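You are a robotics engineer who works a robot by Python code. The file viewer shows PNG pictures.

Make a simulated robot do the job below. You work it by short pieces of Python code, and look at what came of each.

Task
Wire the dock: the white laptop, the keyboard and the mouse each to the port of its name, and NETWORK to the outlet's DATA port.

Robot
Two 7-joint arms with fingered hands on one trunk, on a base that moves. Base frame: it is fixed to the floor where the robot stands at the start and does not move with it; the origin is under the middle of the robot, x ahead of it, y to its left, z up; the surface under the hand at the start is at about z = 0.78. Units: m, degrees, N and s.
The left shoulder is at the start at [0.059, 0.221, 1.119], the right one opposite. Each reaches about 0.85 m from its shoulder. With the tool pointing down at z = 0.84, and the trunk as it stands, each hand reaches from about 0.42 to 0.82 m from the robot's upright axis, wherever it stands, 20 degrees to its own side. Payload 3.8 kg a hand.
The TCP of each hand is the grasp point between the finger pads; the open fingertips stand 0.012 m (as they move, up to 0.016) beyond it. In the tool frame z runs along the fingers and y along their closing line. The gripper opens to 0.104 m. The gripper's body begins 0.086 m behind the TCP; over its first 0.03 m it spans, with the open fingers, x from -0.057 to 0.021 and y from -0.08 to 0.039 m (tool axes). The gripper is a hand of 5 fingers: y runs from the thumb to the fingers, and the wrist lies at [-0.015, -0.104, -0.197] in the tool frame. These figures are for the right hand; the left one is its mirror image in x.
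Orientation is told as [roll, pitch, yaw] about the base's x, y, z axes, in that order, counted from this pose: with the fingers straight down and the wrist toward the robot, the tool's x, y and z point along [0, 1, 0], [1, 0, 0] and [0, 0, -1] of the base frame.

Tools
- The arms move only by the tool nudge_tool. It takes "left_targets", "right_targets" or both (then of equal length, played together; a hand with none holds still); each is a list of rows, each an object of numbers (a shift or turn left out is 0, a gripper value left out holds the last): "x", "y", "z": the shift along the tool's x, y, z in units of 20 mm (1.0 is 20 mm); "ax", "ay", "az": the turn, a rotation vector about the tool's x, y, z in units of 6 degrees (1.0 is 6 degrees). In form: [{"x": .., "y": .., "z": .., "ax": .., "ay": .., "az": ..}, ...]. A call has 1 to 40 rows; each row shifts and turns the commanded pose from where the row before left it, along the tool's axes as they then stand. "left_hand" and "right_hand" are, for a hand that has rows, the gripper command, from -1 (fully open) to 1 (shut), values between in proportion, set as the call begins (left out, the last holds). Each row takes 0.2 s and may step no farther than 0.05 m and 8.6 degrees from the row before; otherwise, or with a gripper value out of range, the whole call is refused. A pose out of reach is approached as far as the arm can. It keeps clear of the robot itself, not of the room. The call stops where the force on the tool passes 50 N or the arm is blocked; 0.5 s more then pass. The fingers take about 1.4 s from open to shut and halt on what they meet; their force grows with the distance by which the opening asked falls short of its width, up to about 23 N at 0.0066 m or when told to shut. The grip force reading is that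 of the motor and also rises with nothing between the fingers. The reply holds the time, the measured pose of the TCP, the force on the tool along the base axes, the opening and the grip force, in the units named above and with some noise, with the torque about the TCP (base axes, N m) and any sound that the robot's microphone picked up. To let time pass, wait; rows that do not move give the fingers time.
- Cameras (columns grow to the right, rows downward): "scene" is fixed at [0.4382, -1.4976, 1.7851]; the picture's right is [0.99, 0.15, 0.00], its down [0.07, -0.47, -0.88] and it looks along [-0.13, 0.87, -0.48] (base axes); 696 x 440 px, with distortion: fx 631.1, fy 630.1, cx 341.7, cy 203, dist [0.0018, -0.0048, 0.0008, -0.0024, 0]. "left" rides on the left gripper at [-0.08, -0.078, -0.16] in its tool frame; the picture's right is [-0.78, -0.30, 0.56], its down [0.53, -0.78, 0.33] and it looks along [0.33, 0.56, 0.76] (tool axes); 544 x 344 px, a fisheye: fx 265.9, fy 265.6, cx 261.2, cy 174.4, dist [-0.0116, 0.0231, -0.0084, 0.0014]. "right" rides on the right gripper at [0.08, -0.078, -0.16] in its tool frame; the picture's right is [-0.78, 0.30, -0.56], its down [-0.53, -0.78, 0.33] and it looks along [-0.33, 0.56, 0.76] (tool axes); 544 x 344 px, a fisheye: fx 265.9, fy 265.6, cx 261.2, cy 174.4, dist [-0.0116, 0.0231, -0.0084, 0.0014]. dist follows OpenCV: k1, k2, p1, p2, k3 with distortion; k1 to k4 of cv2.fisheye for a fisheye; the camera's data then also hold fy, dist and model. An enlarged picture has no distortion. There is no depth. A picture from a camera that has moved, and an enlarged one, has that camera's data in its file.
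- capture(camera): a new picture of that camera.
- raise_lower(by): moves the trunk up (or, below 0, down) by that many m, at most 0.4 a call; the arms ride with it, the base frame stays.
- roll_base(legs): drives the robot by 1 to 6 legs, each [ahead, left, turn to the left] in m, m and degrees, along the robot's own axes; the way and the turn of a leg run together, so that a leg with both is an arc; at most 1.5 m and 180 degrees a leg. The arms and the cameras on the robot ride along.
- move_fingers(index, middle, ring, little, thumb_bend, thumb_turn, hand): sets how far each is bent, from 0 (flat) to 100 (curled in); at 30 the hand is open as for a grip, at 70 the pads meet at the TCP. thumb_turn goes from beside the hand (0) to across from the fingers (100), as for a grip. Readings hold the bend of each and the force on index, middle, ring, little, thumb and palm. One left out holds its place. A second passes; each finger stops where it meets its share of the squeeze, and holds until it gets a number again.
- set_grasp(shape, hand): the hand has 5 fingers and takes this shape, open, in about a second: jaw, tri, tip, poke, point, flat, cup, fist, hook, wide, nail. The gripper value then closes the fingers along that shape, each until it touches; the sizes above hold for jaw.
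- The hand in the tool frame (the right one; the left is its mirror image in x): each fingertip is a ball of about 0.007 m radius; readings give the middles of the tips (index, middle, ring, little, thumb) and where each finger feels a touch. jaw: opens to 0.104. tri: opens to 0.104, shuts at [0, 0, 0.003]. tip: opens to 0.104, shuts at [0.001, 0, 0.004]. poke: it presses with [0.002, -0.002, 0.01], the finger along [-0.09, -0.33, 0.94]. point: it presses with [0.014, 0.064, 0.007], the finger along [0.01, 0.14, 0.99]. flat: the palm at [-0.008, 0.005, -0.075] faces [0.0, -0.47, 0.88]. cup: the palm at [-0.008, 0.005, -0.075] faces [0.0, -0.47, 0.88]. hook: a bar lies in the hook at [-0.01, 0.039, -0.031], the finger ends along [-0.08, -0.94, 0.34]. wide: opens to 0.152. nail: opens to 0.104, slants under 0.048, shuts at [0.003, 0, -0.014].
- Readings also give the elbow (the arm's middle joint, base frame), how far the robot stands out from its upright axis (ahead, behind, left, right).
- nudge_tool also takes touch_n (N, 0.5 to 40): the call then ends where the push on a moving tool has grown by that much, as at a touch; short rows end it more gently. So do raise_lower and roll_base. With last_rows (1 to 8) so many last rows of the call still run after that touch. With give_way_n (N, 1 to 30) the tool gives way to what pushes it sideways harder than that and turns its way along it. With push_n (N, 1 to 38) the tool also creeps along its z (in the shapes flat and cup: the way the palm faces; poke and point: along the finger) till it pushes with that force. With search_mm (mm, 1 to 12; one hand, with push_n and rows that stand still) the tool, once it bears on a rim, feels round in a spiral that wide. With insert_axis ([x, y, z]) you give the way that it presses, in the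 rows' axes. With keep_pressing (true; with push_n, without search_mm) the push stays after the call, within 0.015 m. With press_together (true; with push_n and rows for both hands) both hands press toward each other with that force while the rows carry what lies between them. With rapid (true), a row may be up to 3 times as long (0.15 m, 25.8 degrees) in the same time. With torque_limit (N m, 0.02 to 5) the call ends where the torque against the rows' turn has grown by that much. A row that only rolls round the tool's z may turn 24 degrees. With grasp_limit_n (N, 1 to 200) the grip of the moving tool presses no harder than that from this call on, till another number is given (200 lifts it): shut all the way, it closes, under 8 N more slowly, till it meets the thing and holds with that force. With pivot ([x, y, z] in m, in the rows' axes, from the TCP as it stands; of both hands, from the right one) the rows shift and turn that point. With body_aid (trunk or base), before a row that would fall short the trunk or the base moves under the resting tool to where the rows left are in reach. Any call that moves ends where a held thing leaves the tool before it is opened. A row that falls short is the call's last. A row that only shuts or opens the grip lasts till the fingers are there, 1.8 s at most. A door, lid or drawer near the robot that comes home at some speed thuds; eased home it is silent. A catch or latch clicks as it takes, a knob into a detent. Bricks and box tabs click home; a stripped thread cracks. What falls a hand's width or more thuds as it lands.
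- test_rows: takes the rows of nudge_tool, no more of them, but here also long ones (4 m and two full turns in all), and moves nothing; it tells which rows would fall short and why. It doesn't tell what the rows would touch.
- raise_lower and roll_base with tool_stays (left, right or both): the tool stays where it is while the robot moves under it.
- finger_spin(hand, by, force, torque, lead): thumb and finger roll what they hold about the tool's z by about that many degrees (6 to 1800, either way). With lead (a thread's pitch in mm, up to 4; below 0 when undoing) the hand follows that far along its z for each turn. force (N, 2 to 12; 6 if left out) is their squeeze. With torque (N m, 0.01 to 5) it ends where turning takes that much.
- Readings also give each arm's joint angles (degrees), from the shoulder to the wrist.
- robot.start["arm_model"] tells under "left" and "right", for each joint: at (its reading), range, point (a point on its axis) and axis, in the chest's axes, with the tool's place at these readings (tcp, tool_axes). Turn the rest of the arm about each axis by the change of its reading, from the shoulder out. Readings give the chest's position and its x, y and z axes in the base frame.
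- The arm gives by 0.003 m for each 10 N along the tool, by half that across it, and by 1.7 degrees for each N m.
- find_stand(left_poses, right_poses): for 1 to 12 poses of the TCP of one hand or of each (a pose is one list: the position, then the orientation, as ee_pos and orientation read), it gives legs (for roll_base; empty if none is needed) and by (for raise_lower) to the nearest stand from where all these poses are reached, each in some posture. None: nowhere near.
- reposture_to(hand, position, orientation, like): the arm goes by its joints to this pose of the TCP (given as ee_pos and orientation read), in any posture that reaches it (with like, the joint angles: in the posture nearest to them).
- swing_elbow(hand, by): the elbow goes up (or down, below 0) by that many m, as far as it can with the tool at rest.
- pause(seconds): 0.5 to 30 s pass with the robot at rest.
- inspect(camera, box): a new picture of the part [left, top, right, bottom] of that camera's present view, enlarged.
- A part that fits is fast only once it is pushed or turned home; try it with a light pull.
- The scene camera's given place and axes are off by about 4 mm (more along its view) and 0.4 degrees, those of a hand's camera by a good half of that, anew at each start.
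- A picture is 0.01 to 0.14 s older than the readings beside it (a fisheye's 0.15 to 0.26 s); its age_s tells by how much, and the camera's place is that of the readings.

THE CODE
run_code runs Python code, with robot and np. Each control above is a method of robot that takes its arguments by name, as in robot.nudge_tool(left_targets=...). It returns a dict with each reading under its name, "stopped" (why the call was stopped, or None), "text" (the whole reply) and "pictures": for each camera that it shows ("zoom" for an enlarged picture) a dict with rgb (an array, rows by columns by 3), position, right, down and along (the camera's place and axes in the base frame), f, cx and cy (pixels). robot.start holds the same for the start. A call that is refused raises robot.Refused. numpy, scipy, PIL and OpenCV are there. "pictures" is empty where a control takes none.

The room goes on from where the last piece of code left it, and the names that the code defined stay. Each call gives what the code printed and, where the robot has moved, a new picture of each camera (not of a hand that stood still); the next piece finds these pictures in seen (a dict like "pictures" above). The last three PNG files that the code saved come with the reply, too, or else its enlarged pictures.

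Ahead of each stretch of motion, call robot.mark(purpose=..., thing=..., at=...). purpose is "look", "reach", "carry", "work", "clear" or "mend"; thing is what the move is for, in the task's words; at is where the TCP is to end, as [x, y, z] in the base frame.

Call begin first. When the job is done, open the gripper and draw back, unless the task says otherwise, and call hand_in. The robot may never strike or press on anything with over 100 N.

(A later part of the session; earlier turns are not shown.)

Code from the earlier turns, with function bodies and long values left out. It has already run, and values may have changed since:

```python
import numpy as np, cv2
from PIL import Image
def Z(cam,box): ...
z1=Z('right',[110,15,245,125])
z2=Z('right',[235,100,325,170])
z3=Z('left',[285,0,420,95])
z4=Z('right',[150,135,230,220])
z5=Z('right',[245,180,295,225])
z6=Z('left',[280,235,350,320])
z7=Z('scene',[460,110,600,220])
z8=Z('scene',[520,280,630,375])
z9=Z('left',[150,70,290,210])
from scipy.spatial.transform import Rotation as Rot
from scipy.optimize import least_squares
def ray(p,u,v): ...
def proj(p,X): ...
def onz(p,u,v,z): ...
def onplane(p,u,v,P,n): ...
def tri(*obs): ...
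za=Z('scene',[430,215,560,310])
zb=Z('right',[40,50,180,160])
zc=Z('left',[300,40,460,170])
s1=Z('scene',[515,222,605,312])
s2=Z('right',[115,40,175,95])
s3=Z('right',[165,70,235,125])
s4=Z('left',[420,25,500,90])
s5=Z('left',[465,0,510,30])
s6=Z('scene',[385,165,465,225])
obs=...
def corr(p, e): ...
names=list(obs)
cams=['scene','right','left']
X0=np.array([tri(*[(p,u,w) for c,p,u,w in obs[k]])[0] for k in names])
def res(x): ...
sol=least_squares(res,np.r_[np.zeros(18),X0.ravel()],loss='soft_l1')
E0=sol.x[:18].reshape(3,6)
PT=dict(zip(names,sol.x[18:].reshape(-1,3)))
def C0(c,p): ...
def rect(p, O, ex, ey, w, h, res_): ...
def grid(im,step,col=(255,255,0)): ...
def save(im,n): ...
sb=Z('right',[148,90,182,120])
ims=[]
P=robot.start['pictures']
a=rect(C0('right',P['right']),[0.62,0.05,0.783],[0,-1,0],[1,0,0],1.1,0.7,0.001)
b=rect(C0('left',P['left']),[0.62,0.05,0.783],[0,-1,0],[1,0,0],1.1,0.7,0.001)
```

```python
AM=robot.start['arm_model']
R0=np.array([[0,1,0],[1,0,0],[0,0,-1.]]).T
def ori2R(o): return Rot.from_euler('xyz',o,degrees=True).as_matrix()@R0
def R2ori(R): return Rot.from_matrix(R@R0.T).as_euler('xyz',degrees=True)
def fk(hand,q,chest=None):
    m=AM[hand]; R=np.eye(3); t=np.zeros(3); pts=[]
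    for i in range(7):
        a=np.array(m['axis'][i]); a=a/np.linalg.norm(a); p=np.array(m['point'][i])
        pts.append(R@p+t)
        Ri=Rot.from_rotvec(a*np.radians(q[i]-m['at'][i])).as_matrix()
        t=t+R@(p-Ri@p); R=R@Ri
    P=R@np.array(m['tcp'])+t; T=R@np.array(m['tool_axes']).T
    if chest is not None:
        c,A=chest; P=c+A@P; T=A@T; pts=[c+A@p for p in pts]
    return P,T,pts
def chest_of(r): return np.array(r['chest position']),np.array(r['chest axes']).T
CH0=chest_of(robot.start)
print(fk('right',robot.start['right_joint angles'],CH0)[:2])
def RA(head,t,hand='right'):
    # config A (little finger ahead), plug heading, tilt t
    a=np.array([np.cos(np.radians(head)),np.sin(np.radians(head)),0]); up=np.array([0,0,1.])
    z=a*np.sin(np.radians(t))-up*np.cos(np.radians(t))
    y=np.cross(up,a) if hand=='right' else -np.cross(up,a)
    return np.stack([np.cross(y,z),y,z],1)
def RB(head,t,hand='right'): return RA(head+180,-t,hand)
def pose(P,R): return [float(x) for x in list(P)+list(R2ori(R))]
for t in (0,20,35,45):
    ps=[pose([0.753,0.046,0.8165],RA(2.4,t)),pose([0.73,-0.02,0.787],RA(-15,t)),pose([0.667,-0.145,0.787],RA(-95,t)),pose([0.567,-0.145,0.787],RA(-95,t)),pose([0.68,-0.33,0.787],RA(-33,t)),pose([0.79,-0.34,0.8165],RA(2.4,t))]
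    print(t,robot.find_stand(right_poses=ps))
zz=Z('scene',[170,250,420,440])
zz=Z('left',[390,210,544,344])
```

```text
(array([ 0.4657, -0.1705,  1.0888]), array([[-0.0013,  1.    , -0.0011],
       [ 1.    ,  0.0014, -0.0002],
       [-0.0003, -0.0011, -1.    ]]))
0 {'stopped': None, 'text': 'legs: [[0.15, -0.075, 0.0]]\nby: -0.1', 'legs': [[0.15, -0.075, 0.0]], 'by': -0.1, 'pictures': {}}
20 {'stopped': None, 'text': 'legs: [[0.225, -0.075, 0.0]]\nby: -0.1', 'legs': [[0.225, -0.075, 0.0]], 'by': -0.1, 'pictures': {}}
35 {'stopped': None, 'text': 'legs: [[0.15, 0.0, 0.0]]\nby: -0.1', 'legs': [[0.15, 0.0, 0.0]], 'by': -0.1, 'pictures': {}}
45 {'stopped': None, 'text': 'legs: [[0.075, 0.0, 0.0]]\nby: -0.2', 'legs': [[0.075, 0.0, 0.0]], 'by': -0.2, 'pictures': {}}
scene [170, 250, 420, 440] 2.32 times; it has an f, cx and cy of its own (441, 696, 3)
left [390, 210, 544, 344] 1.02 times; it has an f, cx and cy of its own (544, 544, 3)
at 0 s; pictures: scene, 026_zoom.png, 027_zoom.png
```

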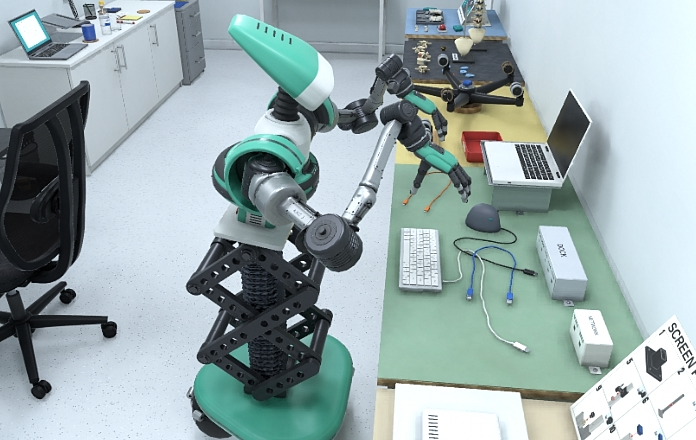

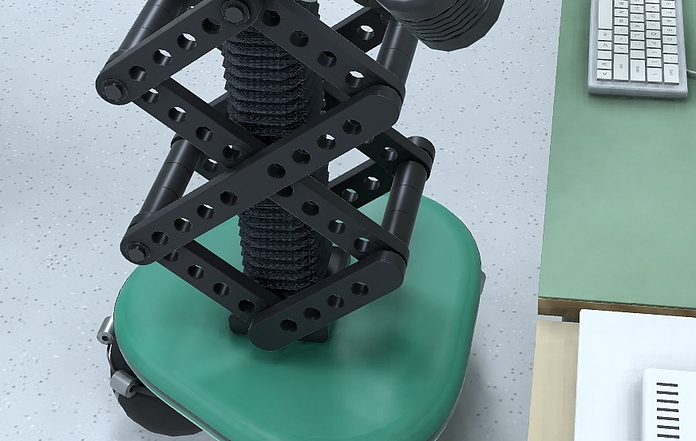

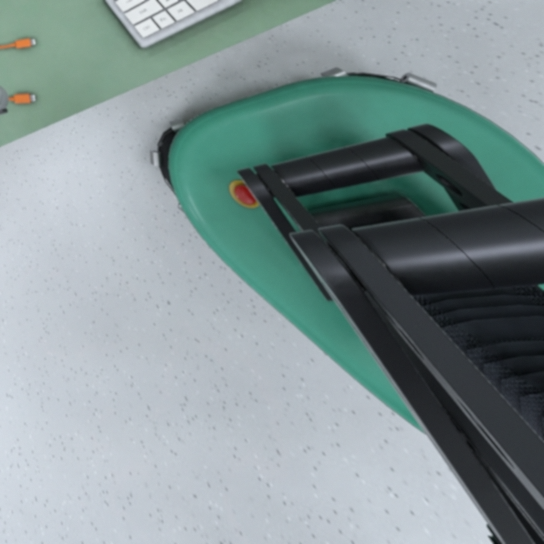

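```python
S=C0('scene',P['scene']); L=C0('left',P['left']); Rr=C0('right',P['right'])
for nm,(u,v) in dict(up=(323,272),low=(322,344),upback=(186,287),chest=(322,170),waist=(295,240)).items():
    print(nm,[onplane(S,u,v,[0,y,0],[0,1,0]) for y in (-0.1,-0.14)])
print('base front',[onz(S,354,365,z) for z in (0.2,0.28)])
print('table edge',onz(S,378,378,0.78),onz(S,396,165,0.78))
for u,v in [(297,236),(412,212),(240,172),(415,130)]: print(ray(C0('left',zz),u,v))
def ik(hand,P,R,chest,q0,wq=0.0):
    m=AM[hand]; lo,hi=np.array(m['range']).T
    def f(q):
        p,T,_=fk(hand,q,chest)
        return np.r_[(p-P)*1000,np.degrees(Rot.from_matrix(T@R.T).as_rotvec())*3,(q-q0)*0.004]
    s=least_squares(f,np.clip(q0,lo+.1,hi-.1),bounds=(lo,hi))
    r=f(s.x); return s.x,np.linalg.norm(r[:3]),np.linalg.norm(r[3:6])/3
for dx in (0.05,0.1):
  for t in (20,35,45):
    ch=(CH0[0]+[dx,0,-0.0],CH0[1]); q=np.array(robot.start['right_joint angles'])
    print('dx',dx,'t',t)
    for Pp,h in [([0.73,-0.02,0.787],-15),([0.753,0.046,0.8165],2.4),([0.667,-0.145,0.787],-95),([0.68,-0.33,0.787],-33),([0.79,-0.34,0.8165],2.4)]:
        q,e1,e2=ik('right',np.array(Pp),RA(h,t),ch,q); print('  ',q.round(0),round(e1,1),round(e2,1),fk('right',q,ch)[2][3])
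```

```text
up [array([ 0.173 , -0.1   ,  0.7805]), array([ 0.1806, -0.14  ,  0.8091])]
low [array([ 0.1663, -0.1   ,  0.522 ]), array([ 0.174 , -0.14  ,  0.5581])]
upback [array([-0.2307, -0.1   ,  0.6856]), array([-0.2116, -0.14  ,  0.717 ])]
chest [array([ 0.1752, -0.1   ,  1.0916]), array([ 0.1827, -0.14  ,  1.1114])]
waist [array([ 0.0982, -0.1   ,  0.8772]), array([ 0.1079, -0.14  ,  0.9031])]
base front [array([0.2285, 0.166 , 0.2   ]), array([0.239 , 0.0819, 0.28  ])]
table edge [ 0.3623 -0.4759  0.78  ] [0.3197 0.6123 0.78  ]
(array([0.3347, 0.1512, 1.2231]), array([-0.3192, -0.0448, -0.9466]))
(array([0.3347, 0.1512, 1.2231]), array([-0.3071, -0.2139, -0.9273]))
(array([0.3347, 0.1512, 1.2231]), array([-0.2189, -0.0293, -0.9753]))
(array([0.3347, 0.1512, 1.2231]), array([-0.2097, -0.3076, -0.9281]))
dx 0.05 t 20
   [ 111.    7. -147.   61. -164.  -17. -105.] 1.9 4.4 [ 0.3995 -0.2428  1.1515]
   [ 103.   -4. -147.   34. -164.  -40. -110.] 5.4 6.1 [ 0.3997 -0.1847  1.1104]
   [ 121.    8. -147.   84. -109.   51.  -93.] 0.0 0.0 [ 0.3896 -0.2479  1.2   ]
   [ 117.   52. -147.   80. -164.  -13. -126.] 9.3 8.6 [ 0.3007 -0.4406  1.1513]
   [  92.   22. -147.    8. -164.  -68. -131.] 22.6 10.1 [ 0.3792 -0.3156  1.0569]
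dx 0.05 t 35
   [ 108.   14. -135.   72. -117.    8. -172.] 0.0 0.0 [ 0.397  -0.2706  1.1417]
   [ 109.   -2. -147.   51. -160.  -21. -123.] 0.0 0.0 [ 0.4001 -0.1968  1.1435]
   [ 116.    0. -147.   76. -106.   63. -101.] 0.0 0.0 [ 0.3958 -0.205   1.178 ]
   [ 120.   53. -147.   90. -146.    4. -154.] 0.0 0.0 [ 0.2931 -0.4455  1.1605]
   [  92.   24. -147.   11. -159.  -64. -142.] 7.9 3.1 [ 0.3764 -0.3235  1.0572]
dx 0.05 t 45
   [  91.   24. -108.   77. -149.   23. -172.] 0.0 0.0 [ 0.3812 -0.3165  1.0678]
   [ 108.    5. -138.   61. -146.   -7. -153.] 0.0 0.0 [ 0.4014 -0.2284  1.1388]
   [ 109.   -1. -141.   69. -113.   75. -108.] 0.0 0.0 [ 0.4003 -0.1978  1.1422]
   [ 100.   64. -121.   95. -164.   16. -158.] 0.0 0.0 [ 0.2605 -0.4717  1.105 ]
   [  92.   29. -134.   19. -164.  -58. -153.] 0.0 0.0 [ 0.369  -0.3435  1.0623]
dx 0.1 t 20
   [ 119.   11. -147.   82.  -97.    0. -172.] 4.8 5.0 [ 0.4409 -0.2609  1.1891]
   [ 113.    1. -147.   57. -164.  -29. -110.] 1.5 3.1 [ 0.4486 -0.2085  1.1632]
   [ 125.   11. -147.   97. -115.   54.  -84.] 0.0 0.0 [ 0.4319 -0.2611  1.2188]
   [ 123.   62. -147.   99. -125.    9. -172.] 9.0 8.8 [ 0.3092 -0.4701  1.157 ]
   [  89.   22. -147.    2. -164.  -79. -130.] 5.1 3.7 [ 0.4255 -0.3159  1.0429]
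dx 0.1 t 35
   [  99.   28. -116.   87. -135.   23. -172.] 0.0 0.0 [ 0.4296 -0.3323  1.1022]
   [ 117.    3. -147.   71. -140.  -11. -143.] 0.0 0.0 [ 0.4449 -0.2194  1.1842]
   [ 121.    2. -147.   90. -109.   66.  -92.] 0.0 0.0 [ 0.4404 -0.2131  1.2014]
   [ 123.   64. -147.  102. -150.   10. -158.] 0.0 0.0 [ 0.2995 -0.4763  1.153 ]
   [ 107.   37. -147.   44. -164.  -53. -148.] 0.7 0.5 [ 0.4025 -0.3842  1.1238]
dx 0.1 t 45
   [  84.   32. -100.   91. -157.   32. -172.] 0.0 0.0 [ 0.4112 -0.3501  1.0444]
   [ 106.   16. -127.   78. -141.    6. -170.] 0.0 0.0 [ 0.4457 -0.2798  1.1348]
   [ 106.    8. -130.   84. -124.   87. -104.] 0.0 0.0 [ 0.451  -0.2414  1.1336]
   [  88.   74. -107.  106. -164.   20. -166.] 0.0 0.0 [ 0.2619 -0.4939  1.0884]
   [ 107.   45. -140.   55. -164.  -43. -160.] 0.0 0.0 [ 0.3793 -0.4144  1.1252]
at 0 s; pictures: none, as the robot has not moved
```

```python
def unit(a): a=np.array(a,float); return a/np.linalg.norm(a)
def rv(a,t):
    a=np.asarray(a); K=np.array([[0,-a[2],a[1]],[a[2],0,-a[0]],[-a[1],a[0],0]]); return np.eye(3)+np.sin(t)*K+(1-np.cos(t))*K@K
def sp1(w,u,v):
    u=u-w*(w@u); v=v-w*(w@v); return np.arctan2(w@np.cross(u,v),u@v)
def dec3(R,a1,a2,a3):
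    u=a3; v=R@a3; c=a1@a2
    al=(c*(a2@u)-a1@v)/(c*c-1); be=(c*(a1@v)-a2@u)/(c*c-1); n=np.cross(a1,a2)
    g2=(1-al*al-be*be-2*al*be*c)/(n@n); g=np.sqrt(max(g2,0)); out=[]
    for s in (1,-1):
        z=al*a1+be*a2+s*g*n
        t2=sp1(a2,u,z); t1=sp1(a1,z,v); M=(rv(a1,t1)@rv(a2,t2)).T@R
        t3=sp1(a3,a2,M@a2); out.append((t1,t2,t3))
    return out
def wrap(a): return (a+180)%360-180
def allik(hand,Pt,Rt,chest,step=6):
    m=AM[hand]; ax=[unit(a) for a in m['axis']]; pt=np.array(m['point']); at=np.array(m['at']); lo,hi=np.array(m['range']).T
    c,A=chest; Pc=A.T@(np.array(Pt)-c); Rc=A.T@Rt
    T0=np.array(m['tool_axes']).T; Sh=pt[1]; W0=pt[5]; Rall=Rc@T0.T
    W=Pc+Rall@(W0-np.array(m['tcp'])); d=np.linalg.norm(W-Sh)
    g=np.arange(lo[3],hi[3],0.5)
    key=('d',hand)
    if key not in _c: _c[key]=np.array([np.linalg.norm(pt[3]+rv(ax[3],np.radians(x-at[3]))@(W0-pt[3])-Sh) for x in g])
    D=_c[key]; i=D.argmax()
    if d>D[i] or d<D[-1]: return []
    q4=np.interp(-d,-D[i:],g[i:]); R4=rv(ax[3],np.radians(q4-at[3])); W1=pt[3]+R4@(W0-pt[3])
    u=unit(W1-Sh); v=unit(W-Sh); Rb=rv(unit(np.cross(u,v)),np.arccos(np.clip(u@v,-1,1))); out=[]
    for sw in range(0,360,step):
        Rs=rv(v,np.radians(sw))@Rb; el=c+A@(Sh+Rs@(pt[3]-Sh))
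        for s in dec3(Rs,*ax[:3]):
            q123=wrap(at[:3]+np.degrees(s))
            if (q123<lo[:3]).any() or (q123>hi[:3]).any(): continue
            for w in dec3((Rs@R4).T@Rall,*ax[4:]):
                q=np.r_[q123,q4,wrap(at[4:]+np.degrees(w))]
                mg=min((q-lo).min(),(hi-q).min())
                if mg>0: out.append((mg,q,el))
    return out
_c={}
def best(hand,Pt,Rt,chest,flt=None):
    o=allik(hand,Pt,Rt,chest)
    o=[x for x in o if x[2][2]>0.9 and (flt is None or flt(x[1]))]
    return max(o,key=lambda x:x[0]) if o else None
def chest_at(dx,dy,dz=0,h=0):
    Rz=rv([0,0,1],np.radians(h)); return (Rz@CH0[0]+[dx,dy,dz],Rz@CH0[1])
PS=[('black',[0.73,-0.02,0.787],-15),('MOUSE',[0.753,0.046,0.8165],2.4),('blue1',[0.667,-0.14,0.787],-95),('NET',[0.758,-0.104,0.8165],2.4),('white',[0.675,-0.33,0.787],-33),('blue2',[0.567,-0.14,0.787],-95),('DATA',[0.788,-0.341,0.8165],2.4)]
def show(hand,RF,t,ch,PS,flt=None):
    for nm,Pp,h in PS:
        b=best(hand,Pp,RF(h,t,hand),ch,flt); print('   ',nm,None if b is None else (round(b[0]),b[1].round(0),b[2].round(2)))
for dx,dy in ((0.1,0),(0.1,-0.08)):
    ch=chest_at(dx,dy)
    print(dx,dy,'right A45 any'); show('right',RA,45,ch,PS)
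    print('right A45 flipped'); show('right',RA,45,ch,PS,lambda q:q[4]+q[6]<-150)
print('right B10'); show('right',RB,10,chest_at(0.12,0),PS)
print('left B10'); show('left',RB,10,chest_at(0.12,-0.35),PS)
```

```text
0.1 0 right A45 any
    black (53, array([ 76.,  32., -89.,  91.,  25., -35.,  -3.]), array([ 0.4 , -0.35,  1.01]))
    MOUSE (47, array([ 84.,  24., -92.,  78.,  63., -23., -42.]), array([ 0.43, -0.31,  1.04]))
    blue1 (23, array([ 102.,   11., -124.,   83.,   50.,  -91.,   73.]), array([ 0.45, -0.25,  1.11]))
    NET (60, array([ 74.,  44., -79.,  84.,  89., -27., -78.]), array([ 0.37, -0.4 ,  1.03]))
    white (37, array([ 14.,  54., -15., 107.,  41., -37., -44.]), array([ 0.2 , -0.45,  0.94]))
    blue2 (17, array([ 109.,   11., -130.,  105.,   56.,  -97.,   90.]), array([ 0.45, -0.26,  1.15]))
    DATA (54, array([ 56.,  43., -32.,  56., -79.,  60.,  55.]), array([ 0.34, -0.41,  0.98]))
right A45 flipped
    black (5, array([  91.,   30., -109.,   91., -159.,   30., -162.]), array([ 0.42, -0.34,  1.07]))
    MOUSE (10, array([ 107.,   16., -128.,   78., -147.,    5., -162.]), array([ 0.45, -0.28,  1.14]))
    blue1 (23, array([ 102.,   11., -124.,   83., -130.,   91., -107.]), array([ 0.45, -0.25,  1.11]))
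    NET (3, array([ 111.,   35., -133.,   84., -161.,   -7., -157.]), array([ 0.41, -0.37,  1.15]))
    white None
    blue2 (17, array([ 109.,   11., -130.,  105., -124.,   97.,  -90.]), array([ 0.45, -0.26,  1.15]))
    DATA (19, array([  72.,   -4.,   68.,   56.,   -1.,  -94., -153.]), array([ 0.42, -0.23,  0.99]))
0.1 -0.08 right A45 any
    black (42, array([ 77.,  19., -91.,  83.,  22., -39.,   2.]), array([ 0.42, -0.37,  1.01]))
    MOUSE (33, array([ 83.,  10., -92.,  68.,  57., -25., -36.]), array([ 0.44, -0.32,  1.03]))
    blue1 (21, array([  97.,   -2., -120.,   70., -129.,   94., -110.]), array([ 0.45, -0.27,  1.09]))
    NET (57, array([ 78.,  34., -84.,  82.,  73., -26., -60.]), array([ 0.4 , -0.44,  1.02]))
    white (32, array([ 26.,  53., -33., 112.,  24., -42., -23.]), array([ 0.23, -0.53,  0.95]))
    blue2 (18, array([ 108.,   -4., -129.,   93.,   65.,  -97.,   90.]), array([ 0.45, -0.26,  1.14]))
    DATA (66, array([ 74.,  51., -76.,  68., -55.,  38.,  60.]), array([ 0.35, -0.51,  1.04]))
right A45 flipped
    black (6, array([  90.,   17., -108.,   83., -158.,   35., -161.]), array([ 0.44, -0.36,  1.06]))
    MOUSE (8, array([ 106.,    2., -129.,   68., -138.,    7., -164.]), array([ 0.45, -0.29,  1.13]))
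    blue1 (21, array([  97.,   -2., -120.,   70., -129.,   94., -110.]), array([ 0.45, -0.27,  1.09]))
    NET None
    white None
    blue2 (18, array([ 108.,   -4., -129.,   93., -115.,   97.,  -90.]), array([ 0.45, -0.26,  1.14]))
    DATA (5, array([  70.,  -18.,   69.,   68.,   -5.,  -93., -152.]), array([ 0.41, -0.24,  0.99]))
right B10
    black None
    MOUSE None
    blue1 None
    NET (25, array([ 103.,    2., -121.,   53.,   81.,  -90.,  144.]), array([ 0.47, -0.2 ,  1.12]))
    white (20, array([ 104.,   34., -123.,   74.,  -97.,   95.,  -14.]), array([ 0.44, -0.36,  1.12]))
    blue2 (22, array([ 104.,   21., -122.,   74.,  -53.,   93.,   52.]), array([ 0.46, -0.3 ,  1.12]))
    DATA (33, array([ 100.,   32., -112.,   60., -116.,   82.,  -54.]), array([ 0.44, -0.35,  1.11]))
left B10
    black (35, array([  96.,   46., -108.,   85.,   51.,  -80.,  128.]), array([0.4 , 0.06, 1.1 ]))
    MOUSE (32, array([ 101.,   42., -113.,   69.,   62.,  -83.,  130.]), array([0.41, 0.05, 1.11]))
    blue1 (37, array([ 28.,  41., -22., 107.,  39., -68.,  27.]), array([0.27, 0.05, 0.91]))
    NET (26, array([ 103.,   23., -116.,   66.,   71.,  -89.,  142.]), array([ 0.46, -0.04,  1.12]))
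    white (29, array([ 104.,    8., -118.,   85., -116.,   85.,  -35.]), array([ 0.47, -0.11,  1.12]))
    blue2 (16, array([  4.,  47., -10., 128.,  36., -68.,  33.]), array([0.19, 0.08, 0.91]))
    DATA None
at 0 s; pictures: none, as the robot has not moved
```

```python
ch=chest_at(0.1,0)
for t in (0,15,30,45):
    print('left A',t); show('left',RA,t,ch,[('or1',[0.445,0.295,0.787],-105),('mid',[0.56,0.2,0.95],0),('lap',[0.69,0.277,0.896],92),('or2',[0.373,0.33,0.787],-105),('dock',[0.755,-0.004,0.8165],2.4)])
q0=np.array(robot.start['right_joint angles'])
for tgt in ([0.68,-0.01,0.90],[0.62,-0.12,1.0]):
    b=best('right',tgt,RA(-15,45),ch,lambda q:abs(q[4]+q[6])<120); print(b)
    for s in np.linspace(0,1,9):
        p,T,pts=fk('right',q0+(b[1]-q0)*s,ch); print(round(s,2),p,T[:,2].round(2),pts[5].round(2),pts[3].round(2))
t1=Z('scene',[418,198,442,216]); t2=Z('scene',[517,263,543,281]); t3=Z('scene',[500,287,524,309])
```

```text
left A 0
    or1 (19, array([ 108.,   59., -122.,  109.,  105.,  -96., -149.]), array([0.33, 0.46, 1.13]))
    mid (39, array([ 94.,  67., -79., 105., 119., -74., -55.]), array([0.3 , 0.48, 1.11]))
    lap (41, array([ 66.,  59., -53., 103.,  52., -72.,  41.]), array([0.31, 0.46, 1.04]))
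    or2 (20, array([ -41.,  118.,   20.,  124.,  107.,  -83., -151.]), array([0.29, 0.47, 1.19]))
    dock None
left A 15
    or1 (20, array([ 106.,   64., -120.,  104.,  -67.,   95.,   16.]), array([0.31, 0.47, 1.12]))
    mid (27, array([ 43.,  56., -17., 117.,  92., -86., -53.]), array([0.28, 0.46, 0.99]))
    lap (40, array([ 98.,  58., -92., 104.,  50., -73.,  50.]), array([0.34, 0.45, 1.11]))
    or2 (26, array([-38., 113.,  15., 118., -65.,  84.,  10.]), array([0.27, 0.49, 1.18]))
    dock (40, array([ 88.,  17., -88.,  54., 107., -50., -65.]), array([0.44, 0.28, 1.06]))
left A 30
    or1 (20, array([ 109.,   64., -127.,   97.,  -56.,   94.,   -2.]), array([0.31, 0.47, 1.12]))
    mid (16, array([ 26.,  52.,  -2., 128.,  82., -80., -60.]), array([0.24, 0.45, 0.95]))
    lap (36, array([ 111.,   49., -111.,  103.,   47.,  -79.,   55.]), array([0.37, 0.42, 1.15]))
    or2 (28, array([-38., 114.,  11., 110., -53.,  84.,  -9.]), array([0.27, 0.49, 1.18]))
    dock (48, array([ 87.,  25., -92.,  72.,  89., -34., -54.]), array([0.43, 0.32, 1.06]))
left A 45
    or1 (18, array([ 106.,   63., -129.,   87.,  -45.,   97.,  -19.]), array([0.31, 0.47, 1.12]))
    mid (7, array([  9.,  51.,   9., 137.,  75., -67., -69.]), array([0.18, 0.45, 0.94]))
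    lap (26, array([ 111.,   40., -116.,  100.,   42.,  -89.,   54.]), array([0.4 , 0.39, 1.15]))
    or2 (23, array([-43., 124.,   3., 100., -33.,  83., -34.]), array([0.31, 0.46, 1.2 ]))
    dock (53, array([ 80.,  30., -88.,  83.,  55., -27., -37.]), array([0.41, 0.34, 1.03]))
(np.float64(33.46023780863901), array([ 68.0947,  35.1245, -66.9533, 110.5398,  31.7065, -57.2682,
       -15.8403]), array([ 0.3809, -0.3668,  0.9954]))
0.0 [ 0.5657 -0.1705  1.0888] [-0. -0. -1.] [ 0.46 -0.19  1.29] [ 0.36 -0.43  1.1 ]
0.12 [ 0.5339 -0.0565  1.0786] [-0.24  0.44 -0.87] [ 0.48 -0.17  1.26] [ 0.36 -0.43  1.09]
0.25 [0.491  0.0296 1.1179] [-0.49  0.75 -0.44] [ 0.5  -0.16  1.23] [ 0.37 -0.42  1.07]
0.38 [0.4814 0.0733 1.1884] [-0.51  0.84  0.17] [ 0.51 -0.15  1.21] [ 0.37 -0.41  1.06]
0.5 [0.5274 0.0782 1.2459] [-0.18  0.71  0.68] [ 0.52 -0.13  1.18] [ 0.38 -0.4   1.05]
0.62 [0.6134 0.0599 1.2458] [0.38 0.47 0.8 ] [ 0.53 -0.12  1.15] [ 0.38 -0.39  1.04]
0.75 [0.6949 0.0349 1.1702] [0.86 0.21 0.46] [ 0.53 -0.11  1.11] [ 0.38 -0.39  1.02]
0.88 [0.7247 0.0118 1.0391] [ 0.99 -0.01 -0.15] [ 0.53 -0.09  1.08] [ 0.38 -0.38  1.01]
1.0 [ 0.68 -0.01  0.9 ] [ 0.68 -0.18 -0.71] [ 0.53 -0.08  1.05] [ 0.38 -0.37  1.  ]
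(np.float64(13.142049987530498), array([ 62.7961,  56.1204, -44.6492, 130.858 ,  52.8293, -65.1969,
       -24.7812]), array([ 0.3148, -0.4519,  1.0279]))
0.0 [ 0.5657 -0.1705  1.0888] [-0. -0. -1.] [ 0.46 -0.19  1.29] [ 0.36 -0.43  1.1 ]
0.12 [ 0.5206 -0.0631  1.0901] [-0.23  0.45 -0.86] [ 0.47 -0.19  1.27] [ 0.35 -0.44  1.09]
0.25 [0.4634 0.0113 1.1467] [-0.49  0.76 -0.42] [ 0.47 -0.19  1.25] [ 0.35 -0.44  1.08]
0.38 [0.4425 0.0353 1.2374] [-0.53  0.82  0.22] [ 0.47 -0.19  1.23] [ 0.35 -0.44  1.07]
0.5 [0.4827 0.0148 1.3133] [-0.21  0.63  0.74] [ 0.47 -0.19  1.22] [ 0.34 -0.44  1.06]
0.62 [ 0.5674 -0.028   1.3257] [0.35 0.34 0.87] [ 0.47 -0.19  1.2 ] [ 0.33 -0.45  1.05]
0.75 [ 0.6481 -0.07    1.2566] [0.85 0.08 0.52] [ 0.47 -0.19  1.18] [ 0.33 -0.45  1.04]
0.88 [ 0.6732 -0.0993  1.1302] [ 0.99 -0.08 -0.12] [ 0.47 -0.19  1.17] [ 0.32 -0.45  1.04]
1.0 [ 0.6199 -0.12    1.    ] [ 0.68 -0.18 -0.71] [ 0.47 -0.19  1.15] [ 0.31 -0.45  1.03]
scene [418, 198, 442, 216] 14.75 times; it has an f, cx and cy of its own (441, 696, 3)
scene [517, 263, 543, 281] 14.75 times; it has an f, cx and cy of its own (441, 696, 3)
scene [500, 287, 524, 309] 14.75 times; it has an f, cx and cy of its own (441, 696, 3)
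at 0 s; pictures: 029_zoom.png, 030_zoom.png, 031_zoom.png
```

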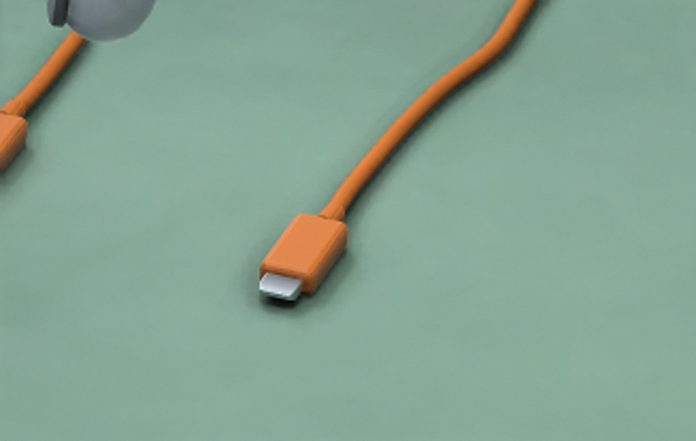

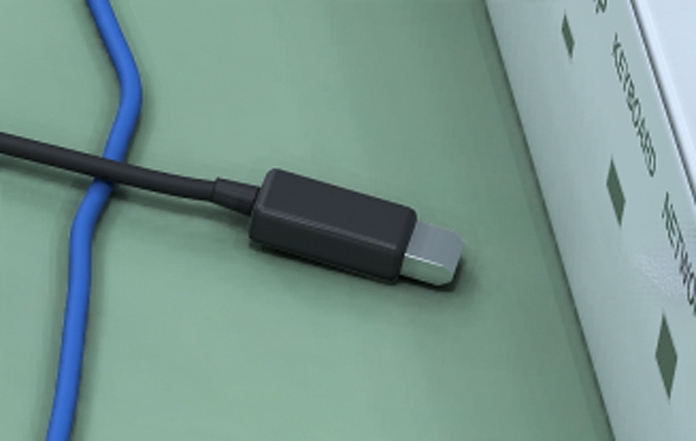

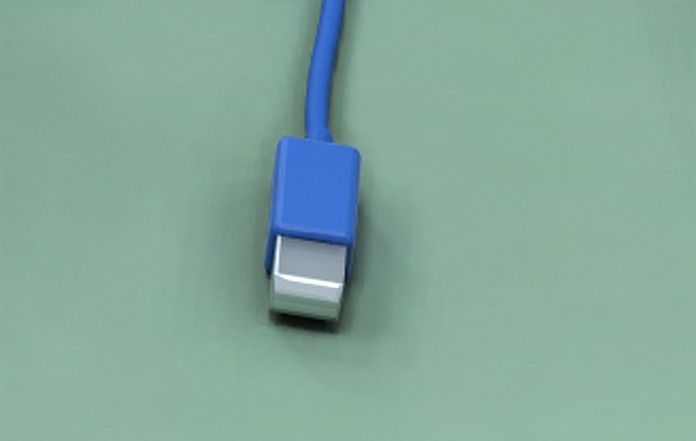

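```python
LOG=[]; ST={}
def upd(r,hand=None,quiet=False):
    LOG.append(r); ST.update({k:v for k,v in r.items() if k not in('pictures','text')})
    if not quiet:
        for h in ([hand] if hand else ['left','right']):
            print(h,'t',r.get('time_s'),'stop',r['stopped'],'pos',r.get(h+'_ee_pos'),'ori',r.get(h+'_orientation'),'F',r.get(h+'_ft_force'),'T',r.get(h+'_ft_torque'),'open',r.get(h+'_opening'),'grip',r.get(h+'_gripper_force'),'ff',r.get(h+'_finger forces'),'q',r.get(h+'_joint angles'))
    return r
upd(robot.start,quiet=True)
robot.mark(purpose='reach',thing='mouse plug',at=[0.73,-0.02,0.79])
r=upd(robot.roll_base(legs=[[0.1,0,0]])); print(r['text'])
r=upd(robot.set_grasp(shape='tip',hand='right'),'right'); print(r['text'])
```

```text
left t 2.1 stop None pos [0.5141, 0.2329, 1.0606] ori [-0.1, 0.0, 0.0] F [-0.1, 0.0, -0.4] T [-0.02, 0.01, -0.01] open 0.1038 grip 0.1 ff [0.1, 0.0, 0.1, 0.0, 0.1, 0.0] q [57.7, 55.1, -12.8, 136.5, 65.2, -114.2, 48.4]
right t 2.1 stop None pos [0.5672, -0.1705, 1.0893] ori [0.0, 0.0, 0.0] F [0.1, -0.5, 0.9] T [0.02, -0.01, 0.02] open 0.1037 grip 0.0 ff [0.0, 0.0, 0.0, 0.1, 0.0, 0.0] q [87.5, 51.0, -44.6, 123.4, -112.9, 107.8, -123.3]
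time_s: 2.1
left_ee_pos: [0.5141, 0.2329, 1.0606]
left_orientation: [-0.1, 0.0, 0.0]
left_ft_force: [-0.1, 0.0, -0.4]
left_ft_torque: [-0.02, 0.01, -0.01]
left_opening: 0.1038
left_gripper_force: 0.1
left_shape: jaw
left_bend: [30.0, 30.0, 30.0, 30.0, 30.0, 97.0]
left_finger forces: [0.1, 0.0, 0.1, 0.0, 0.1, 0.0]
left_fingertips: [[-0.0067, 0.0576, 0.0022], [0.0111, 0.0589, 0.0033], [0.028, 0.0596, 0.0005], [0.0429, 0.0566, -0.0181], [0.001, -0.0587, 0.0026]]
left_joint angles: [57.7, 55.1, -12.8, 136.5, 65.2, -114.2, 48.4]
left_elbow: [0.3059, 0.4545, 1.0264]
right_ee_pos: [0.5672, -0.1705, 1.0893]
right_orientation: [0.0, 0.0, 0.0]
right_ft_force: [0.1, -0.5, 0.9]
right_ft_torque: [0.02, -0.01, 0.02]
right_opening: 0.1037
right_gripper_force: 0.0
right_shape: jaw
right_bend: [30.0, 30.0, 30.0, 30.0, 30.0, 97.0]
right_finger forces: [0.0, 0.0, 0.0, 0.1, 0.0, 0.0]
right_fingertips: [[0.0061, 0.0583, 0.0037], [-0.01, 0.0593, 0.0034], [-0.0282, 0.0595, -0.0003], [-0.0428, 0.0566, -0.0187], [0.0001, -0.0589, 0.0022]]
right_joint angles: [87.5, 51.0, -44.6, 123.4, -112.9, 107.8, -123.3]
right_elbow: [0.3586, -0.4382, 1.0971]
trunk travel left (down, up): [-0.2, 0.256]
robot x, y, heading: [0.0966, 0.0004, 0.0]
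stands out: [0.542, 0.358, 0.536, 0.512]
chest position: [0.1198, 0.0001, 1.1266]
chest axes: [[0.9851, 0.0, -0.1717], [0.0, 1.0, 0.0], [0.1717, 0.0, 0.9851]]
right t 3.0 stop None pos [0.5674, -0.1705, 1.0892] ori [0.0, 0.0, 0.0] F [0.4, 0.3, 0.3] T [0.01, -0.02, 0.04] open 0.0975 grip 0.1 ff [0.0, 0.0, 0.0, 0.1, 0.0, 0.0] q [87.6, 51.0, -44.6, 123.4, -112.9, 107.8, -123.3]
time_s: 3.0
left_ee_pos: [0.5144, 0.233, 1.0603]
left_orientation: [-0.1, 0.0, 0.0]
left_ft_force: [0.4, 0.4, 1.1]
left_ft_torque: [0.01, -0.01, 0.01]
left_opening: 0.1038
left_gripper_force: 0.1
left_shape: jaw
left_bend: [30.0, 30.0, 30.0, 30.0, 30.0, 97.0]
left_finger forces: [0.0, 0.0, 0.0, 0.0, 0.1, 0.1]
left_fingertips: [[-0.0067, 0.0576, 0.0022], [0.0111, 0.0589, 0.0033], [0.028, 0.0596, 0.0005], [0.0429, 0.0566, -0.0181], [0.001, -0.0587, 0.0026]]
left_joint angles: [57.7, 55.2, -12.8, 136.5, 65.2, -114.2, 48.4]
left_elbow: [0.3059, 0.4545, 1.0264]
right_ee_pos: [0.5674, -0.1705, 1.0892]
right_orientation: [0.0, 0.0, 0.0]
right_ft_force: [0.4, 0.3, 0.3]
right_ft_torque: [0.01, -0.02, 0.04]
right_opening: 0.0975
right_gripper_force: 0.1
right_shape: tip
right_bend: [31.0, 92.0, 92.0, 92.0, 30.0, 97.0]
right_finger forces: [0.0, 0.0, 0.0, 0.1, 0.0, 0.0]
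right_fingertips: [[0.0004, 0.0582, 0.002], [-0.0085, -0.0029, -0.0445], [-0.0254, -0.0074, -0.0497], [-0.0366, -0.0089, -0.0561], [0.0001, -0.0589, 0.0022]]
right_joint angles: [87.6, 51.0, -44.6, 123.4, -112.9, 107.8, -123.3]
right_elbow: [0.3586, -0.4382, 1.0971]
trunk travel left (down, up): [-0.2, 0.256]
robot x, y, heading: [0.0965, 0.0004, 0.0]
stands out: [0.534, 0.358, 0.536, 0.512]
chest position: [0.1201, 0.0001, 1.1266]
chest axes: [[0.9851, 0.0, -0.1721], [0.0, 1.0, 0.0], [0.1721, 0.0, 0.9851]]
at 3 s; pictures: scene, right, left
```

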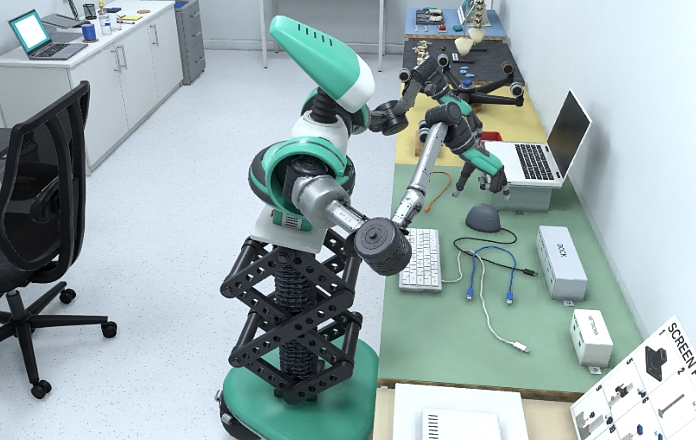

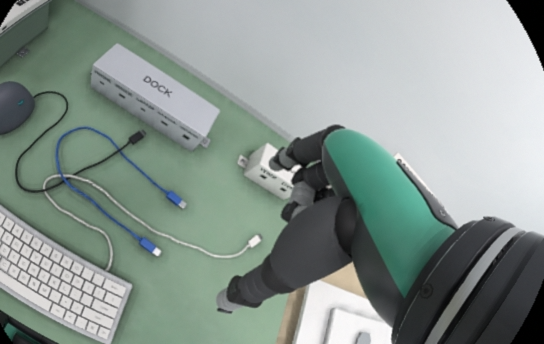

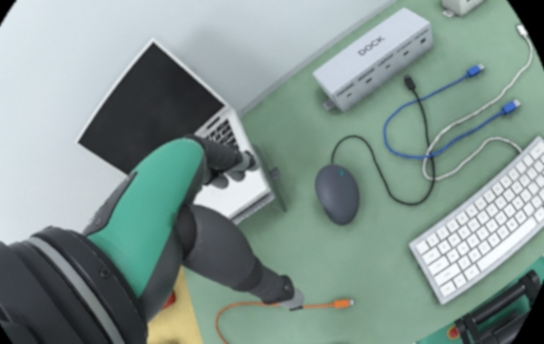

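```python
def ZA(cam,X,half=22,p=None):
    # zoom around a 3D point
    p=p or robot.capture(camera=cam)['pictures'][cam]
    u,v=proj(p,X)[0]; H,W=p['rgb'].shape[:2]
    b=[int(max(0,u-half)),int(max(0,v-half)),int(min(W,u+half)),int(min(H,v+half))]
    return Z(cam,b)
b1=Z('right',[88,68,200,150]); b2=Z('right',[232,140,300,205]); b3=Z('left',[315,25,440,115])
```

```text
right [88, 68, 200, 150] 3.51 times; it has an f, cx and cy of its own (544, 544, 3)
right [232, 140, 300, 205] 7.63 times; it has an f, cx and cy of its own (544, 544, 3)
left [315, 25, 440, 115] 2.88 times; it has an f, cx and cy of its own (544, 544, 3)
at 6 s; pictures: 035_zoom.png, 036_zoom.png, 037_zoom.png
```

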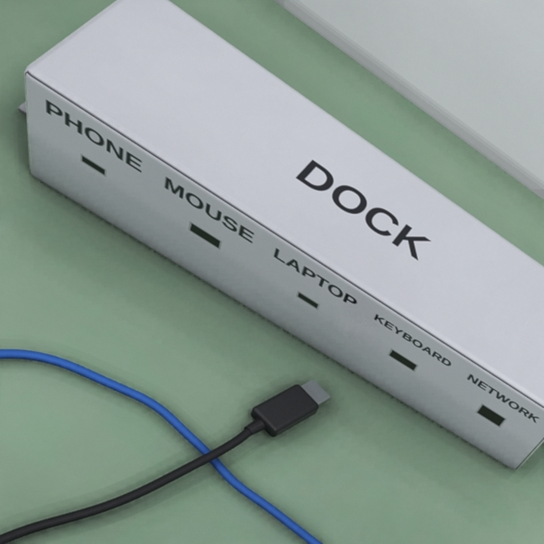

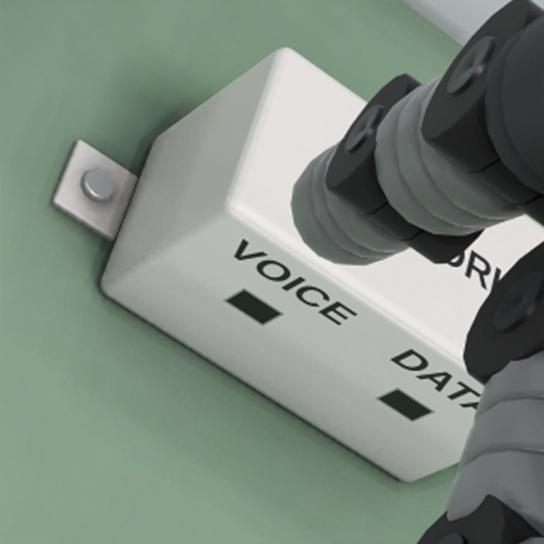

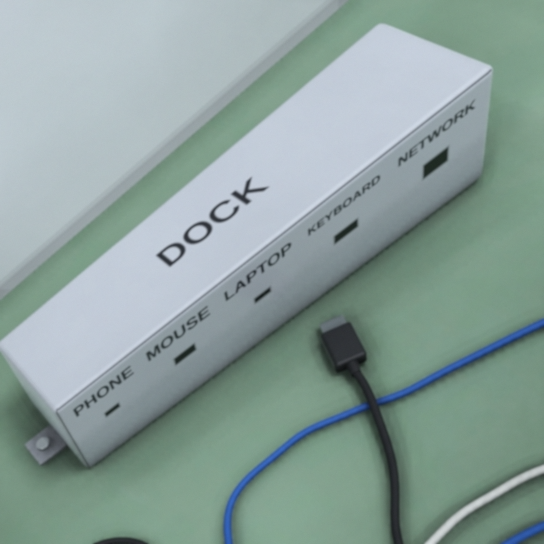

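```python
def tool(hand,r=None):
    r=r or ST; return np.array(r[hand+'_ee_pos']),ori2R(r[hand+'_orientation'])
def tag(p,cam,r=None):
    p['cam']=cam
    if cam!='scene': p['tP'],p['tR']=tool(cam,r)
    p['shot']=(cam,0) if cam=='scene' else (cam,)+tuple(np.round(p['position'],3))
    return p
for p_ in (z1,z2,z4,z5,zb,s2,s3,sb): tag(p_,'right',robot.start)
for p_ in (z3,z6,z9,zc,s4,s5): tag(p_,'left',robot.start)
for p_ in (z7,z8,za,s1,s6,t1,t2,t3): tag(p_,'scene')
tag(b1,'right');tag(b2,'right');tag(b3,'left')
def Z(cam,box):
    r=robot.inspect(camera=cam,box=box); p=tag(r['pictures']['zoom'],cam); print(cam,box,r['text'][:11]); return p
ME={c:np.zeros(6) for c in cams}
def CC(p,me=None,extra=None):
    e=(me or ME)[p['cam']]
    if p['cam']!='scene': e=np.r_[p['tR']@e[:3],p['tR']@e[3:]]
    if extra is not None: e=e+extra
    return corr(p,e)
def blob(p,u,v,r=25):
    g=cv2.cvtColor(np.ascontiguousarray(p['rgb']),cv2.COLOR_RGB2GRAY).astype(float); u=int(round(u));v=int(round(v))
    x0,y0=max(0,u-r),max(0,v-r); w=g[y0:v+r+1,x0:u+r+1]
    lo=g[v-1:v+2,u-1:u+2].mean(); hi=np.percentile(w,80); m=(w<(lo+hi)/2).astype(np.uint8)
    n,lab=cv2.connectedComponents(m,connectivity=4); k=lab[v-y0,u-x0]
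    mm=cv2.dilate((lab==k).astype(np.uint8),np.ones((3,3),np.uint8)); wt=mm*np.clip((hi-w)/(hi-lo),0,1)
    yy,xx=np.mgrid[:w.shape[0],:w.shape[1]]
    return x0+(wt*xx).sum()/wt.sum(),y0+(wt*yy).sum()/wt.sum()
OB={k:[(p,u,v,1.5) for c,p,u,v in o] for k,o in obs.items()}
for k,p_,u,v in [('PHONE',b1,93,165),('MOUSE',b1,205,235),('LAPTOP',b1,308,300),('KEYB',b1,403,360),('NET',b1,491,415),('VOICE',b2,253,306),('DATA',b2,405,405),('PHONE',b3,112,409),('MOUSE',b3,185,354),('LAPTOP',b3,263,294),('KEYB',b3,346,231),('NET',b3,435,162)]: OB[k].append((p_,u,v,1))
for k in ('PHONE','MOUSE','LAPTOP','KEYB','NET','VOICE','DATA','lport'):
    new=[]
    for p_,u,v,s in OB[k]:
        a,b=blob(p_,u,v,32 if p_ is b2 or p_ is s2 or p_ is s3 else 16)
        if np.hypot(a-u,b-v)>2: print('keep',k,u,v,a,b); a,b=u,v
        new.append((p_,a,b,0.6))
    OB[k]=new
OB['oscrewL'].append((b2,99,183,1.5)); OB['dBFR'].append((b1,515,469,1.5)); OB['dTFL']+= [(b1,27,70,1.5),(b3,58,409,1.5)]; OB['dTFR'].append((b3,492,68,1.5))
for k in ('blue1tip','blue2tip','or1tip','or2tip','whitetip','blacktip','wheel'): OB[k]=[(p_,u,v,3) for p_,u,v,s in OB[k]]
FIX=[]  # (picture, point in tool frame, u, v, sigma)
def BA(verbose=True):
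    global ME,PT,SH
    names=list(OB); shots=sorted({o[0]['shot'] for k in names for o in OB[k] if o[0]['cam']!='scene'})
    X0=np.array([PT[k] if k in PT else tri(*[(CC(o[0]),o[1],o[2]) for o in OB[k]])[0] for k in names]); ns=len(shots)
    def res(x,pr=False):
        me={c:x[6*i:6*i+6] for i,c in enumerate(cams)}; se=x[18:18+6*ns].reshape(-1,6); X=x[18+6*ns:].reshape(-1,3); r=[]; cache={}
        for i,k in enumerate(names):
            for p,u,w,s in OB[k]:
                if id(p) not in cache: cache[id(p)]=CC(p,me,None if p['cam']=='scene' else se[shots.index(p['shot'])])
                d=(proj(cache[id(p)],X[i])[0]-[u,w])/s; r+=list(d)
                if pr and np.abs(d).max()>2.5: print('  big',k,p['cam'],d*s)
        for p,Xt,u,w,s in FIX:
            d=(proj(CC(p,me),p['tP']+p['tR']@Xt)[0]-[u,w])/s; r+=list(d)
            if pr: print('  fix',p['cam'],d*s)
        r+=list(me['scene'][:3]/0.004)+list(me['scene'][3:]/np.radians(0.3))
        for c in ('right','left'): r+=list(me[c][:3]/0.002)+list(me[c][3:]/np.radians(0.2))
        r+=list(se[:,:3].ravel()/0.0003)+list(se[:,3:].ravel()/np.radians(0.04))
        Xp=np.array([X[names.index(k)] for k in ('PHONE','MOUSE','LAPTOP','KEYB','NET')])
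        r+=list((Xp[:,2]-Xp[:,2].mean())/0.0001)+list(np.diff(Xp,2,axis=0).ravel()/0.0001)
        r.append((X[names.index('VOICE'),2]-X[names.index('DATA'),2])/0.0001)
        return np.array(r)
    x0=np.r_[np.concatenate([ME[c] for c in cams]),np.zeros(6*ns),X0.ravel()]
    s=least_squares(res,x0,loss='soft_l1',x_scale=1e-3,max_nfev=25); x=s.x
    ME={c:x[6*i:6*i+6] for i,c in enumerate(cams)}; PT=dict(zip(names,x[18+6*ns:].reshape(-1,3))); SH=dict(zip(shots,x[18:18+6*ns].reshape(-1,6)))
    if verbose:
        res(x,True); print('cost',s.cost)
        for c in cams: print(c,ME[c][:3]*1000,np.degrees(ME[c][3:]))
        for k in ('PHONE','MOUSE','LAPTOP','KEYB','NET','VOICE','DATA','lport','dTFR','dBFR'): print(k,PT[k])
        d=PT['PHONE']-PT['NET']; print('dock heading',np.degrees(np.arctan2(-d[0],d[1])),np.linalg.norm(d))
        d=PT['VOICE']-PT['DATA']; print('outlet heading',np.degrees(np.arctan2(-d[0],d[1])),np.linalg.norm(d))
BA()
```

```text
keep lport 374 239 381.8604257180563 236.31861571197675
cost 23.8173828013611
scene [ 0.4752 -1.4888 -2.5333] [-0.2985  0.0161 -0.1534]
right [1.9046 0.8705 1.2201] [-0.0092 -0.067  -0.197 ]
left [-0.5581 -1.2197 -2.9191] [-0.0305 -0.0194  0.0926]
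PHONE [0.7665 0.0971 0.8167]
MOUSE [0.7685 0.0471 0.8167]
LAPTOP [ 0.7705 -0.003   0.8167]
KEYB [ 0.7725 -0.053   0.8167]
NET [ 0.7746 -0.103   0.8167]
VOICE [ 0.8024 -0.2842  0.8162]
DATA [ 0.8047 -0.3402  0.8162]
lport [0.6888 0.2926 0.8963]
dTFR [ 0.7777 -0.1313  0.8459]
dBFR [ 0.7782 -0.1317  0.7798]
dock heading 2.311674201834697 0.20027115818491306
outlet heading 2.387359386954516 0.05604821978871426
at 6 s; pictures: none, as the robot has not moved
```

```python
from scipy.spatial import ConvexHull
from scipy.ndimage import map_coordinates, gaussian_filter
def Rp(h,pitch=0,roll=0): # plug frame: x along the plug, z up; pitch>0 nose up
    return Rot.from_euler('ZYX',[h,-pitch,roll],degrees=True).as_matrix()
def boxpts(x0,x1,w,h): return np.array([[x,y,z] for x in (x0,x1) for y in (-w/2,w/2) for z in (-h/2,h/2)])
EDG=[(0,1),(0,2),(1,3),(2,3),(4,5),(4,6),(5,7),(6,7),(0,4),(1,5),(2,6),(3,7)]
DIM={'A':[0.028,0.016,0.009,0.011,0.012,0.0045],'RJ':[0.027,0.015,0.012,0.012,0.0117,0.008],'C':[0.024,0.012,0.007,0.007,0.0083,0.0026]}
# plug origin: middle of the body's front face
def overlay(p,O,R,dim,scale=2,half=None,col=(255,0,0),extra=()):
    q=CC(p); L_,W_,H_,l_,w_,h_=dim
    im=cv2.resize(np.ascontiguousarray(p['rgb']),None,fx=scale,fy=scale,interpolation=cv2.INTER_CUBIC)
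    def px(X): return (proj(q,X)+0.5)*scale-0.5
    for B in (boxpts(-L_,0,W_,H_),boxpts(0,l_,w_,h_)):
        uv=px(O+B@R.T)
        for a,b in EDG: cv2.line(im,tuple((uv[a]*16).astype(int)),tuple((uv[b]*16).astype(int)),col,1,cv2.LINE_AA,4)
    for poly in extra:
        cv2.polylines(im,[(px(poly)*16).astype(np.int32)],True,(255,255,0),1,cv2.LINE_AA,4)
    if half:
        c=px(O+R@[-0.006,0,0])[0].astype(int); im=cv2.copyMakeBorder(im,half,half,half,half,0); im=im[c[1]:c[1]+2*half,c[0]:c[0]+2*half]
    return im
def mosaic(ims,n=3):
    h=max(i.shape[0] for i in ims); w=max(i.shape[1] for i in ims)
    ims=[cv2.copyMakeBorder(i,0,h-i.shape[0],0,w-i.shape[1],0) for i in ims]
    while len(ims)%n and len(ims)>n: ims.append(np.zeros_like(ims[0]))
    return np.vstack([np.hstack(ims[i:i+n]) for i in range(0,len(ims),n)])
k1=Z('right',[122,123,152,153])
Ob=np.array([0.744,-0.026,0.7845]); Rb=Rp(-14)
save(mosaic([overlay(p_,Ob,Rb,DIM['A'],2,260) for p_ in (k1,sb,t2)]),'ov.png')
save(mosaic([k1['rgb'],sb['rgb']]),'raw.png')
```

```text
right [122, 123, 152, 153] 7.63 times;
at 8 s; pictures: ov.png, raw.png
```

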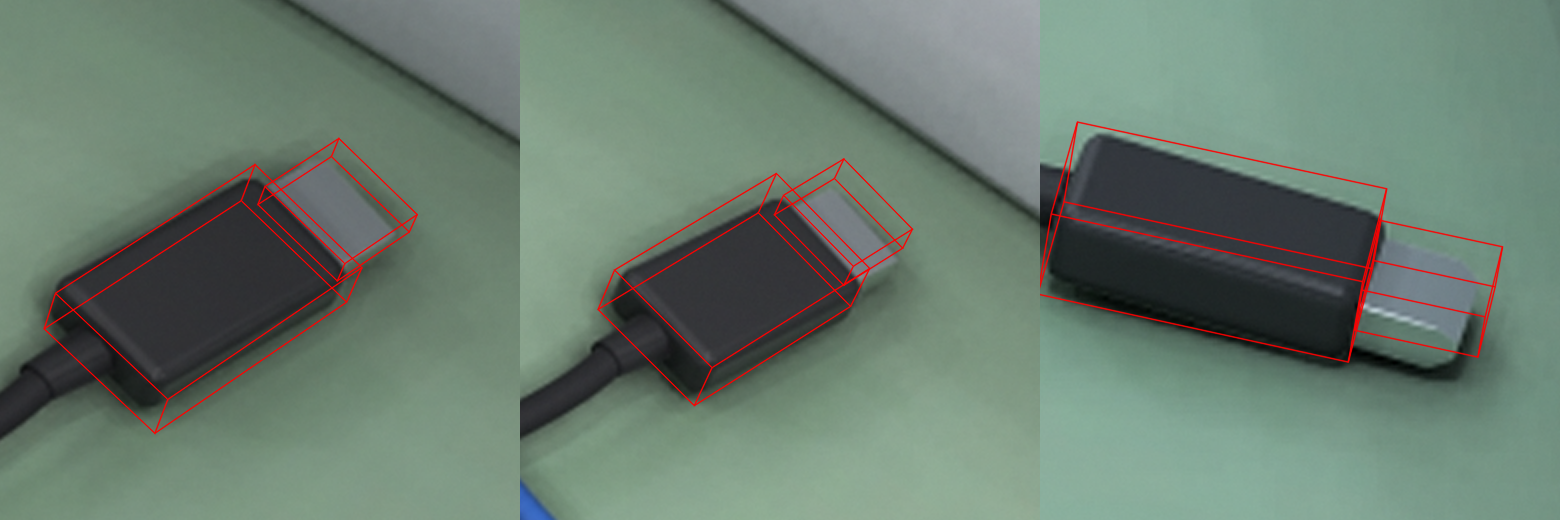

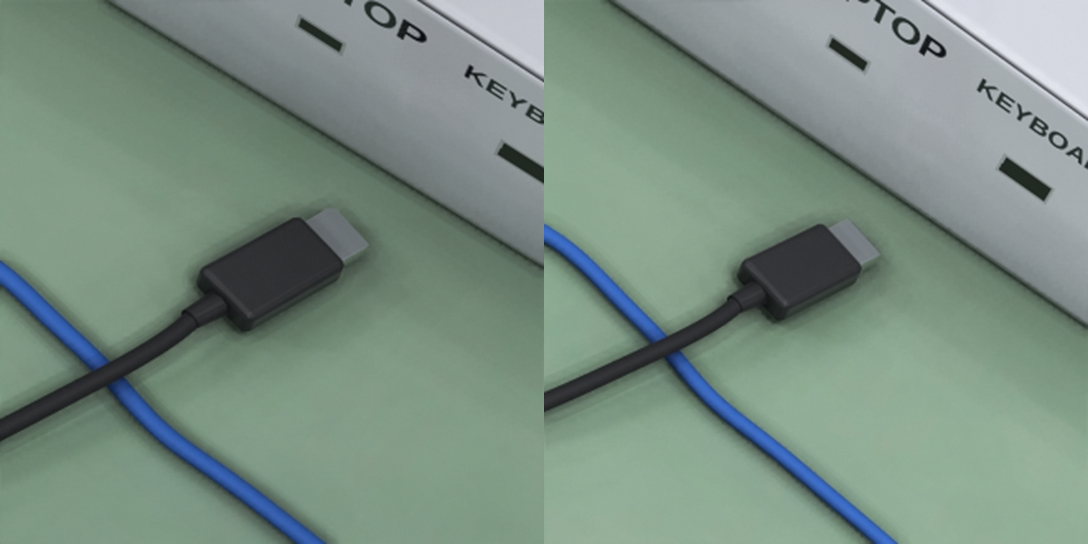

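```python
h1=Z('scene',[410,95,530,210]); Pt,Rt=tool('right')
im=cv2.resize(np.ascontiguousarray(h1['rgb']),None,fx=2,fy=2,interpolation=cv2.INTER_CUBIC); q=CC(h1)
for f in ST['right_fingertips']:
    u,v=proj(q,Pt+Rt@f)[0]*2; cv2.circle(im,(int(u),int(v)),int(0.007*h1['f']/1.5*2),(255,0,0),1,cv2.LINE_AA)
for z in (0,-0.02,-0.04,-0.06):
    uv=proj(q,[Pt+Rt@[-0.028,y,z] for y in (-0.02,0,0.02,0.04,0.06)])*2
    cv2.polylines(im,[uv.astype(np.int32)],False,(255,255,0),1,cv2.LINE_AA)
    for a in uv: cv2.circle(im,tuple(a.astype(int)),2,(255,255,0),-1)
save(im,'hand.png')
```

```text
scene [410, 95, 530, 210] 3.82 times;
at 10 s; pictures: hand.png
```

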